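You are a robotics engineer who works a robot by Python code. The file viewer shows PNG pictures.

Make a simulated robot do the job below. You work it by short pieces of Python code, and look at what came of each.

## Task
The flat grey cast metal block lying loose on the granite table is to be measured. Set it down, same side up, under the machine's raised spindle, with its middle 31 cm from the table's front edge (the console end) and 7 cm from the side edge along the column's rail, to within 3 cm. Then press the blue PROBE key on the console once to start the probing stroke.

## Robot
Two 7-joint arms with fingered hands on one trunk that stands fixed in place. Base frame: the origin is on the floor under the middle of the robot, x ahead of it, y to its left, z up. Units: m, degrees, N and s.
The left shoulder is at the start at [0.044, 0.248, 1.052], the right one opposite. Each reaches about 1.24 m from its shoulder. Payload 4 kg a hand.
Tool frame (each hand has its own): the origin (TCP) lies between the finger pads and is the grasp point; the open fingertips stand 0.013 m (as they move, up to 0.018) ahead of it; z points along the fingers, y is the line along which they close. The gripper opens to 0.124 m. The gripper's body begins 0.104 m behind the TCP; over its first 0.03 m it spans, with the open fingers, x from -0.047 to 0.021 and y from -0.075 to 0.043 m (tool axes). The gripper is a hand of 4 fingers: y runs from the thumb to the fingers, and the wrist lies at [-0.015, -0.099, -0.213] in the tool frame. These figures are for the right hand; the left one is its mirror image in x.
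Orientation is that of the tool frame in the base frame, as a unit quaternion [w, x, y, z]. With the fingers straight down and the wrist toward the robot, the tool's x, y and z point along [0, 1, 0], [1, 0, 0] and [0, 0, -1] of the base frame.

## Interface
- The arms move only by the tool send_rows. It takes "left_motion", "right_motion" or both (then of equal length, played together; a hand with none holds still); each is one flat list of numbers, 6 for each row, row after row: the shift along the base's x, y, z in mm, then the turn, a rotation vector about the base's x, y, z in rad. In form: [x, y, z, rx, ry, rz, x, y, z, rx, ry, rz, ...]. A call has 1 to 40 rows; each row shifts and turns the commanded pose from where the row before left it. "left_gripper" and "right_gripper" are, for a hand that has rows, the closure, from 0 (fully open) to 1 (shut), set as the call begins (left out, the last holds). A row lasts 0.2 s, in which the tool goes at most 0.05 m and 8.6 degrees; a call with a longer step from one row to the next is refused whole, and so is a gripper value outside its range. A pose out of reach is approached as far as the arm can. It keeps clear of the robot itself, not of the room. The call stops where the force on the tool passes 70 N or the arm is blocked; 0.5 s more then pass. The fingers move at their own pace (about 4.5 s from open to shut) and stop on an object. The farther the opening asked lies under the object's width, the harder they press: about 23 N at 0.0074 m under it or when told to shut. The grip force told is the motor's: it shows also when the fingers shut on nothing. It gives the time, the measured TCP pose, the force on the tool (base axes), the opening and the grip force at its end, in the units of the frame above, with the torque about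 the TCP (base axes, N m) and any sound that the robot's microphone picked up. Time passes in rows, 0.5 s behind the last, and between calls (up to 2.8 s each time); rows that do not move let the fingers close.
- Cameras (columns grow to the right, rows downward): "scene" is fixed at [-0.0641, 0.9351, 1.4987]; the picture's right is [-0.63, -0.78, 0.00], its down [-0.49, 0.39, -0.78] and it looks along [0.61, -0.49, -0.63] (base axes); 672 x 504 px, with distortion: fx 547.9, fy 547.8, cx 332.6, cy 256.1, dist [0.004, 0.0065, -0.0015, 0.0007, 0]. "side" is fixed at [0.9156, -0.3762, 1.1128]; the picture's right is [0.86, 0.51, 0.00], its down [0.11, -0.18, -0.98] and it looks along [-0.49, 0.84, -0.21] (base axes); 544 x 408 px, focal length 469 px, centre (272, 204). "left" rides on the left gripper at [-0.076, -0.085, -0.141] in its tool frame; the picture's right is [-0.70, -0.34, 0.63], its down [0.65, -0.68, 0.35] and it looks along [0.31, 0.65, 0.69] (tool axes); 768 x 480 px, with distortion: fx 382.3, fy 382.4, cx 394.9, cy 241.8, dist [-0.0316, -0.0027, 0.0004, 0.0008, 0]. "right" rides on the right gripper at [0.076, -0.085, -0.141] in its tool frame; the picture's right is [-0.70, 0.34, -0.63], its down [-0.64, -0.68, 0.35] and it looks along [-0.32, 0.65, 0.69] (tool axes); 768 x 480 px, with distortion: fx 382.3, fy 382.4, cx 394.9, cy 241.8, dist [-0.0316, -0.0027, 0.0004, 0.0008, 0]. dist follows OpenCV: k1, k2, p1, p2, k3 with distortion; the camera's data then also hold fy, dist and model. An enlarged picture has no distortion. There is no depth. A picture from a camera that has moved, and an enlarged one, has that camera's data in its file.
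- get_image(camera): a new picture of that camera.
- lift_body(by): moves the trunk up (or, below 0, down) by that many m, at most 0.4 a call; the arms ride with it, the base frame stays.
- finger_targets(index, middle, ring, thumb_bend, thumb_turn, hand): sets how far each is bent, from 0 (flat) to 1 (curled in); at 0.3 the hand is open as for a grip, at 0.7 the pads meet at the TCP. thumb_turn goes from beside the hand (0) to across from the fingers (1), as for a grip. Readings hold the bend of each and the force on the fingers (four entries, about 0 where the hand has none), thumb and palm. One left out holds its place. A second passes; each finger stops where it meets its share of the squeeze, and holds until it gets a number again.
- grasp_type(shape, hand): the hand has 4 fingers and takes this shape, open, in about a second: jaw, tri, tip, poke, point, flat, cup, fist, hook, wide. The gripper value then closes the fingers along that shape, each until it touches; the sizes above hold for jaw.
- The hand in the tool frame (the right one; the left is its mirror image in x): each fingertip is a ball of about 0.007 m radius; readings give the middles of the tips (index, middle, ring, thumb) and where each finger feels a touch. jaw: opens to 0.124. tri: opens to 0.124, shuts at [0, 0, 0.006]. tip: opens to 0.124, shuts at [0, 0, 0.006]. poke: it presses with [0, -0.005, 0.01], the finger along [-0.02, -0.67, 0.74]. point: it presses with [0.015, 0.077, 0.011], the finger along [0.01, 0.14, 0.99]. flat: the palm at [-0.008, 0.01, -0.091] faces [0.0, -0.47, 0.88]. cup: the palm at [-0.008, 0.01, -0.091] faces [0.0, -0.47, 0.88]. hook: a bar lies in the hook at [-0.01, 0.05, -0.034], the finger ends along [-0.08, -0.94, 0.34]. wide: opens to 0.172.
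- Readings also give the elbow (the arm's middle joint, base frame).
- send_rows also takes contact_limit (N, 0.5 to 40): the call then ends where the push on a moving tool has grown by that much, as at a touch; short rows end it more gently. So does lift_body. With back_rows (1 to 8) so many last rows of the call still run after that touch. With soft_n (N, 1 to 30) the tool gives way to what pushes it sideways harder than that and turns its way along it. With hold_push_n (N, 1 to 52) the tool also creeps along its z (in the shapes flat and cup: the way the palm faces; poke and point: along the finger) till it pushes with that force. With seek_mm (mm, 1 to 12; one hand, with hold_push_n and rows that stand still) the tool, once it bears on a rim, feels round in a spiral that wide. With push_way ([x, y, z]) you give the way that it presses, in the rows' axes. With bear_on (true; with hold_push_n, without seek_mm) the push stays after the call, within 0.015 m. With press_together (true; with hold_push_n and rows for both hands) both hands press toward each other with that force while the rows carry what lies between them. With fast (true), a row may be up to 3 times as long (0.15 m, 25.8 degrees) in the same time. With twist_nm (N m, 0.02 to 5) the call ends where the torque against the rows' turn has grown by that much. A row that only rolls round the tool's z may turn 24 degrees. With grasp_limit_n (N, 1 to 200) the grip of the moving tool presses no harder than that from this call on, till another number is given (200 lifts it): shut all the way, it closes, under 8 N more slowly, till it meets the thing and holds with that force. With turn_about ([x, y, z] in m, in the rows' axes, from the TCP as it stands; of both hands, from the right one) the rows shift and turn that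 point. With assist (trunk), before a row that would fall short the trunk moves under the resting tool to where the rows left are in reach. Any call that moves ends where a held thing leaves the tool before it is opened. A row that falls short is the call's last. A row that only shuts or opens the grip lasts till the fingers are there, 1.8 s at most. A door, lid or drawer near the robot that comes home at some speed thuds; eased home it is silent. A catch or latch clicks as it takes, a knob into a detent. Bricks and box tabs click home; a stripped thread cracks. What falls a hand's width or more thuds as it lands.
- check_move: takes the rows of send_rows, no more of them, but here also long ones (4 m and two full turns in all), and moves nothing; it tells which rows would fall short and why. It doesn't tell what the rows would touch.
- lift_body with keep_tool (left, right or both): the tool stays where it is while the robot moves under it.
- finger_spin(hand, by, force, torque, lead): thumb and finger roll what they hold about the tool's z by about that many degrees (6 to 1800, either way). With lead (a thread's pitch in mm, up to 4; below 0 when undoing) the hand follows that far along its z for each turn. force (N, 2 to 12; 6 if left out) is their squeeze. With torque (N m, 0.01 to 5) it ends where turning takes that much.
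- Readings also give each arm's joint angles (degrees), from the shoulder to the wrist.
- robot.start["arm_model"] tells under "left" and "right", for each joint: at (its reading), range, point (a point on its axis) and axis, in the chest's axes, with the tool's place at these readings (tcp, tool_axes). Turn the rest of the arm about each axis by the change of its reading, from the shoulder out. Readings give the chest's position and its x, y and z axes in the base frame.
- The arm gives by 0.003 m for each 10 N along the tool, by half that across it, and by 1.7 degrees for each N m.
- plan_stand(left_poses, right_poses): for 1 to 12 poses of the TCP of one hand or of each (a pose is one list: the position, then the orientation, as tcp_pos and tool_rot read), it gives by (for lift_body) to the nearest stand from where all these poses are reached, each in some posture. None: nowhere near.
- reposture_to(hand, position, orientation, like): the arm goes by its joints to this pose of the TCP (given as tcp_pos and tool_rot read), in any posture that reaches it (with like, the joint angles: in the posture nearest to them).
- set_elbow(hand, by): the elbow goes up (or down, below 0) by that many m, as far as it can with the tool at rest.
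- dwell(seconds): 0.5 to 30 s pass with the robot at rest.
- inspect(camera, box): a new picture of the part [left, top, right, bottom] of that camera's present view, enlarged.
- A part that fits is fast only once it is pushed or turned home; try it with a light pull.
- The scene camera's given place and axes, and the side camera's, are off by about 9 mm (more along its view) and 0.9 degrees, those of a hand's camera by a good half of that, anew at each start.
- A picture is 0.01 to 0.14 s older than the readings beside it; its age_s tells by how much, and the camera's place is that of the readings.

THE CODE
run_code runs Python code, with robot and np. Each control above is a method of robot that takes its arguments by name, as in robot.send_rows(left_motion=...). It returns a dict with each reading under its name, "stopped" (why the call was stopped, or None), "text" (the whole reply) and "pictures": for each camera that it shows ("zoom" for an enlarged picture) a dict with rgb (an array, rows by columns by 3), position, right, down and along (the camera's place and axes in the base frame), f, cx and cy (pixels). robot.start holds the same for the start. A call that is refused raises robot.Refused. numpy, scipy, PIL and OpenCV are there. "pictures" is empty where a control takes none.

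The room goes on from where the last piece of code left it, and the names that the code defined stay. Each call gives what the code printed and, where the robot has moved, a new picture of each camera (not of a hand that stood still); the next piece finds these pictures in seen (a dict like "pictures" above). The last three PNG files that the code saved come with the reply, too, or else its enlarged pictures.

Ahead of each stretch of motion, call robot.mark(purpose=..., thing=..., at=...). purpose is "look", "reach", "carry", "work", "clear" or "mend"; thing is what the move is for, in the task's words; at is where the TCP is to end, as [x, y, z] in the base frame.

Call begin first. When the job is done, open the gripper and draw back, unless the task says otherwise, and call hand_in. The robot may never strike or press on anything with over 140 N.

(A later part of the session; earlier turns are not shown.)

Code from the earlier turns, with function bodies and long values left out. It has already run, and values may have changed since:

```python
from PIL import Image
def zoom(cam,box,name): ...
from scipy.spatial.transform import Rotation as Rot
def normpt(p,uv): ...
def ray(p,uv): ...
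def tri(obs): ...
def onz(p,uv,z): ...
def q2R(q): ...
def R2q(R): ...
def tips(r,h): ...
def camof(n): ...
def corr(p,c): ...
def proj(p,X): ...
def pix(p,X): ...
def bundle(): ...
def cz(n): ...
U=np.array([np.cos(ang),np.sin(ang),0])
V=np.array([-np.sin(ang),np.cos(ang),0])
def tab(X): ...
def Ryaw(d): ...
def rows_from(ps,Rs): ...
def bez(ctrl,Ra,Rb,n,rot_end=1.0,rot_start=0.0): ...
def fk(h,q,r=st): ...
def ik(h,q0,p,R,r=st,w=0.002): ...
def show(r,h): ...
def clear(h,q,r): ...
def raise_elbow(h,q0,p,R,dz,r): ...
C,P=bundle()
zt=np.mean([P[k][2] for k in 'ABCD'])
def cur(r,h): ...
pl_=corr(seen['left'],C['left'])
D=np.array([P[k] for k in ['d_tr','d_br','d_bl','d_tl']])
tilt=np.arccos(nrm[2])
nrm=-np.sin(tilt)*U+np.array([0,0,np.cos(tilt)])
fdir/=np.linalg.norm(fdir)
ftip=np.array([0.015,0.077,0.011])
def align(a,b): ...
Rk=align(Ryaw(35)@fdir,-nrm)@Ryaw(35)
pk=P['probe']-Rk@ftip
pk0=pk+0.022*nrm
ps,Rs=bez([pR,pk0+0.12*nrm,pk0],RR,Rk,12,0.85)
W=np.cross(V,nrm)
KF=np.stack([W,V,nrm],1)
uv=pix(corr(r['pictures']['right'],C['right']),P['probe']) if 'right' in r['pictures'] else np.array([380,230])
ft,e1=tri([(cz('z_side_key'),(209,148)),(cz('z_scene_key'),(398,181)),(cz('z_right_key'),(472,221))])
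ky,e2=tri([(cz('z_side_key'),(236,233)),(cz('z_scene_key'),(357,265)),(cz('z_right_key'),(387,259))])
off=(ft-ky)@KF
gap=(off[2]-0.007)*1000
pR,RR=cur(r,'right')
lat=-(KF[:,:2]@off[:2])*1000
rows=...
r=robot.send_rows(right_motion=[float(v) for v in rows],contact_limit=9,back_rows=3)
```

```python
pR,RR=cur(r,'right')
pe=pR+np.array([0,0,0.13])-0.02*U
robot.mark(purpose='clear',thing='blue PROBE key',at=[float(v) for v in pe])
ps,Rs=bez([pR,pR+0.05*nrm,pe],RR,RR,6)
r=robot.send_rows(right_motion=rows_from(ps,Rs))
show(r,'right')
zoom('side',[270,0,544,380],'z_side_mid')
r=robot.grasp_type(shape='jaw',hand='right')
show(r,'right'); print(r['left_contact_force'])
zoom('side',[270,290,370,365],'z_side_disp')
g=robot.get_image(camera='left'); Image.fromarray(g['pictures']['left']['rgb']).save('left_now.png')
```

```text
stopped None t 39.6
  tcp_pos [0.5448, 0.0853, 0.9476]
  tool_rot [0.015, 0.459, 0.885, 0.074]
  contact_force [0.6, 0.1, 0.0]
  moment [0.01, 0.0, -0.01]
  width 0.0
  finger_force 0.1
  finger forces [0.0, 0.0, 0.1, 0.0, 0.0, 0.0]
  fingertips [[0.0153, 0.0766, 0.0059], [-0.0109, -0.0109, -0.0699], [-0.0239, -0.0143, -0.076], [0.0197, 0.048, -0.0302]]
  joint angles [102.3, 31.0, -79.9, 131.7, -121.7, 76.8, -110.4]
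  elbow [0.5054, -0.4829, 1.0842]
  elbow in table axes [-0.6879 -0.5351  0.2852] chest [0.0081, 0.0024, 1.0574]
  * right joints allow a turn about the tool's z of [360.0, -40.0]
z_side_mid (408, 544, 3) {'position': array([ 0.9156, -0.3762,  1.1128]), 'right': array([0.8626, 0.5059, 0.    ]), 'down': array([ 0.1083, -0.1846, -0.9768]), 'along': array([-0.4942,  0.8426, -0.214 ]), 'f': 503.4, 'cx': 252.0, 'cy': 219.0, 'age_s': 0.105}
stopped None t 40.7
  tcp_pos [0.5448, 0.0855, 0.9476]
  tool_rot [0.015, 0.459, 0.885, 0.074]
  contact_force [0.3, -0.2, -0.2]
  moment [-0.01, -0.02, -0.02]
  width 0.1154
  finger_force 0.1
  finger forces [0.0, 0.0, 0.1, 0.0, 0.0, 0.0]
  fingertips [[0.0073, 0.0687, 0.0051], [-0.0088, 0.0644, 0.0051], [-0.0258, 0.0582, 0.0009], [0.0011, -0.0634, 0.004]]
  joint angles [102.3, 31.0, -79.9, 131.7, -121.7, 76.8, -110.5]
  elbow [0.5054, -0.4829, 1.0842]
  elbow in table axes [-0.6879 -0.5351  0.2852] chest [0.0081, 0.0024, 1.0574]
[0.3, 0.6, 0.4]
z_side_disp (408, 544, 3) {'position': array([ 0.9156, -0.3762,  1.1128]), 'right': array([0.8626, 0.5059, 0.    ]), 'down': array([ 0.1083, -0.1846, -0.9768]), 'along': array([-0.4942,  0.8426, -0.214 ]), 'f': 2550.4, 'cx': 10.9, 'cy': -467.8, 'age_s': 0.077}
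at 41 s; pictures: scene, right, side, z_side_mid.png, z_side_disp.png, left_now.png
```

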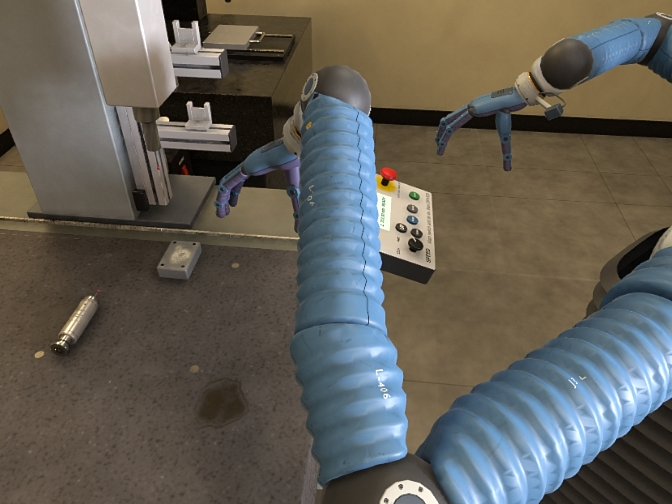

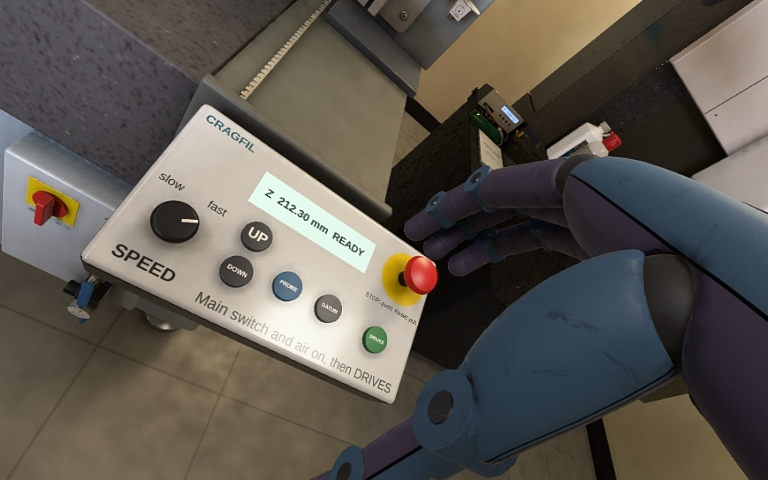

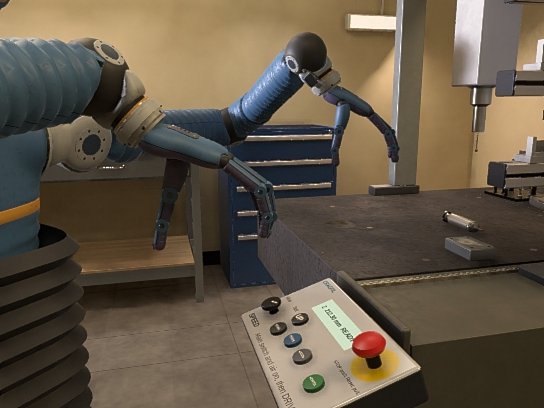

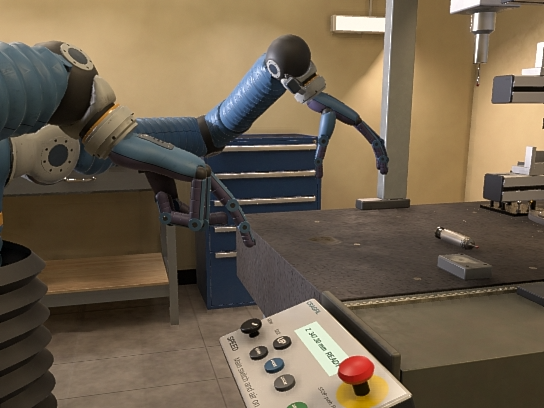

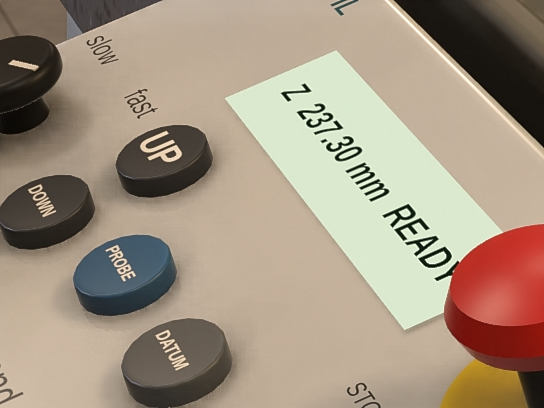

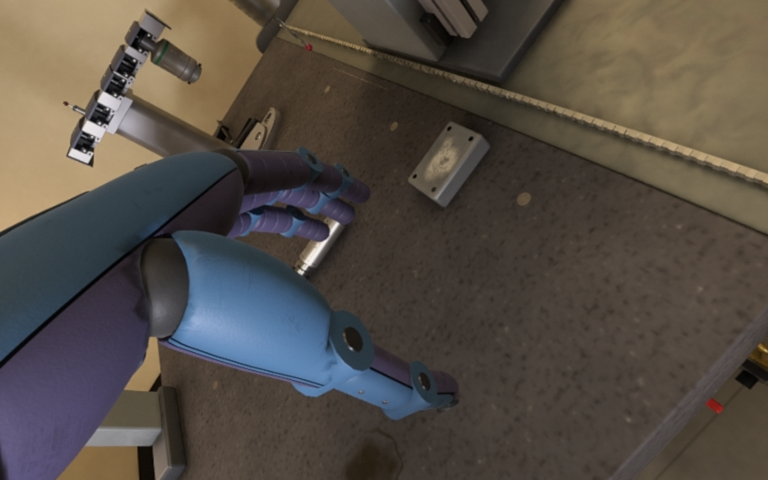

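```python
r=robot.dwell(seconds=3)
show(r,'left')
zoom('side',[270,290,370,365],'z_side_disp')
zoom('left',[360,70,530,225],'z_left_end')
zoom('right',[230,160,400,290],'z_right_end')
```

```text
stopped None t 46.0
  tcp_pos [0.5458, 0.5595, 0.9987]
  tool_rot [-0.001, 0.497, 0.868, -0.002]
  contact_force [0.0, 0.8, 0.7]
  moment [0.03, 0.0, 0.02]
  width 0.1079
  finger_force 0.1
  finger forces [0.1, 0.0, 0.0, 0.1, 0.1, 0.1]
  fingertips [[-0.0095, 0.0905, -0.0024], [0.0091, 0.0935, 0.0034], [0.0263, 0.09, -0.0048], [0.002, -0.0318, 0.0106]]
  joint angles [-5.2, 88.1, 37.5, 126.7, 68.7, -93.2, 61.4]
  elbow [0.0748, 0.7692, 1.0506]
  elbow in table axes [-0.1042  0.6534  0.2516] chest [0.0081, 0.0024, 1.0574]
  * left_mean force [0.06, 0.07, -0.09]
  * right_mean force [-0.06, 0.06, 0.02]
z_side_disp (408, 544, 3) {'position': array([ 0.9156, -0.3762,  1.1128]), 'right': array([0.8626, 0.5059, 0.    ]), 'down': array([ 0.1083, -0.1846, -0.9768]), 'along': array([-0.4942,  0.8426, -0.214 ]), 'f': 2550.4, 'cx': 10.9, 'cy': -467.8, 'age_s': 0.056}
z_left_end (480, 768, 3) {'position': array([0.5122, 0.4516, 1.1403]), 'right': array([ 0.0579, -0.7736, -0.6311]), 'down': array([-0.9146,  0.2124, -0.3442]), 'along': array([ 0.4003,  0.597 , -0.6952]), 'f': 1170.1, 'cx': 228.9, 'cy': 531.3, 'age_s': 0.018}
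z_right_end (480, 768, 3) {'position': array([0.4179, 0.0841, 1.0778]), 'right': array([ 0.6133, -0.452 ,  0.6477]), 'down': array([-0.1504, -0.872 , -0.4659]), 'along': array([ 0.7753,  0.1884, -0.6028]), 'f': 1401.0, 'cx': 679.3, 'cy': 302.1, 'age_s': 0.024}
at 47 s; pictures: scene, side, z_side_disp.png, z_left_end.png, z_right_end.png
```

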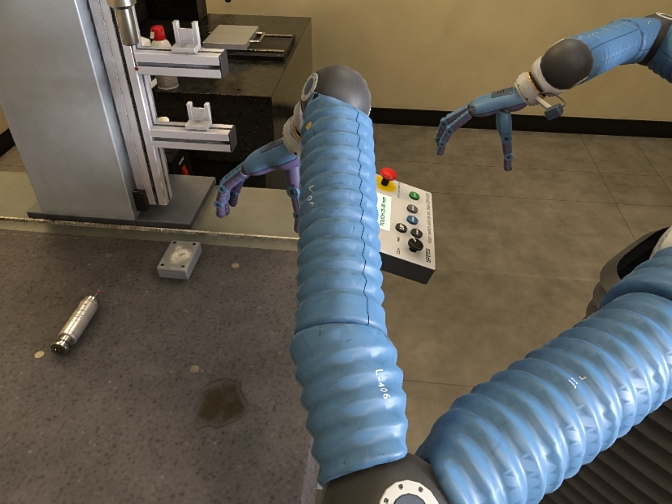

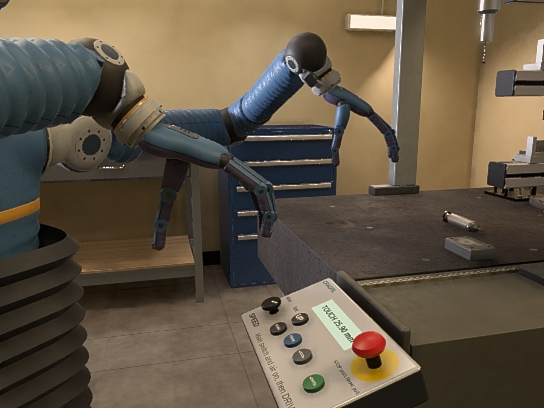

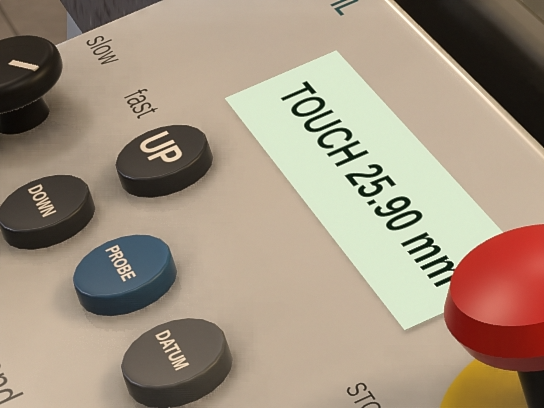

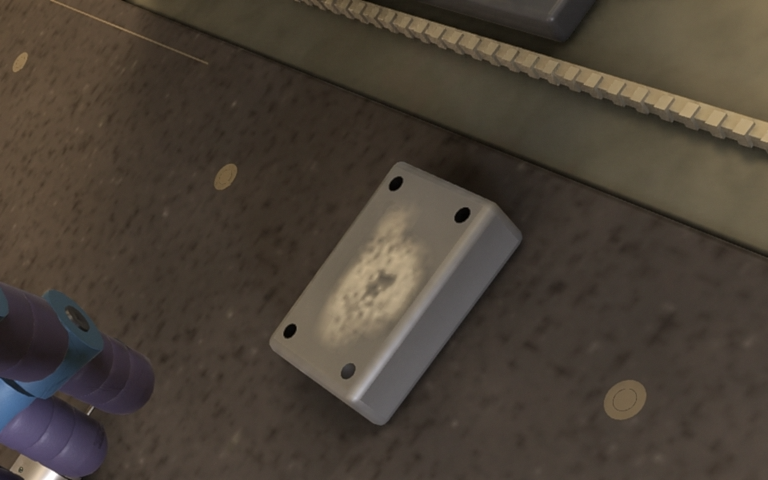

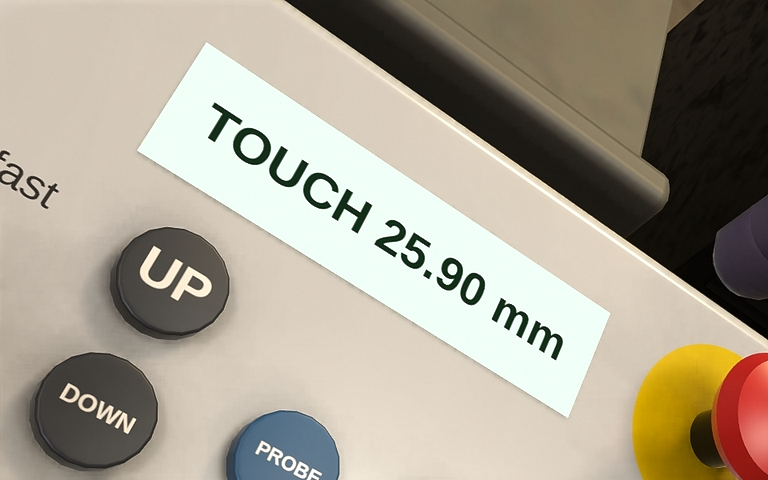

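```python
r=robot.dwell(seconds=1.5)
print(r['time_s'],r['left_width'],r['right_width'],r.get('heard'))
zoom('right',[230,160,400,290],'z_right_end')
```

```text
50.1 0.1079 0.1156 None
z_right_end (480, 768, 3) {'position': array([0.4179, 0.0841, 1.0778]), 'right': array([ 0.6133, -0.452 ,  0.6477]), 'down': array([-0.1504, -0.872 , -0.4659]), 'along': array([ 0.7753,  0.1884, -0.6028]), 'f': 1401.0, 'cx': 679.3, 'cy': 302.1, 'age_s': 0.042}
at 50 s; pictures: scene, side, z_right_end.png
```

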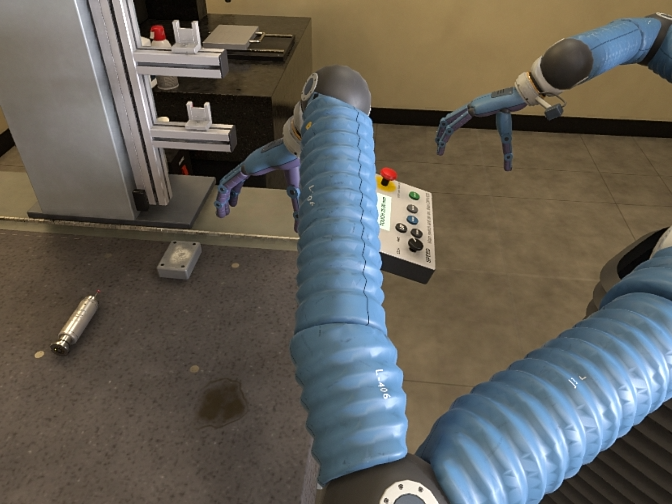

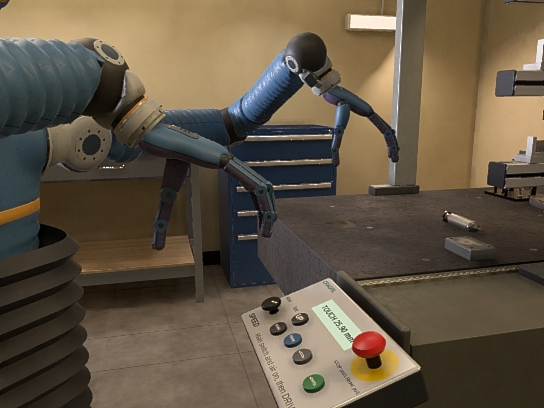

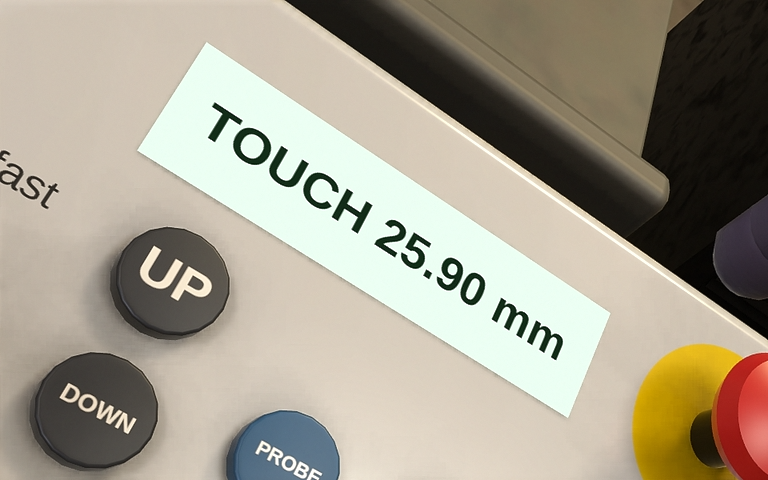

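Request:
hand_in()

```text
Handed in.
```

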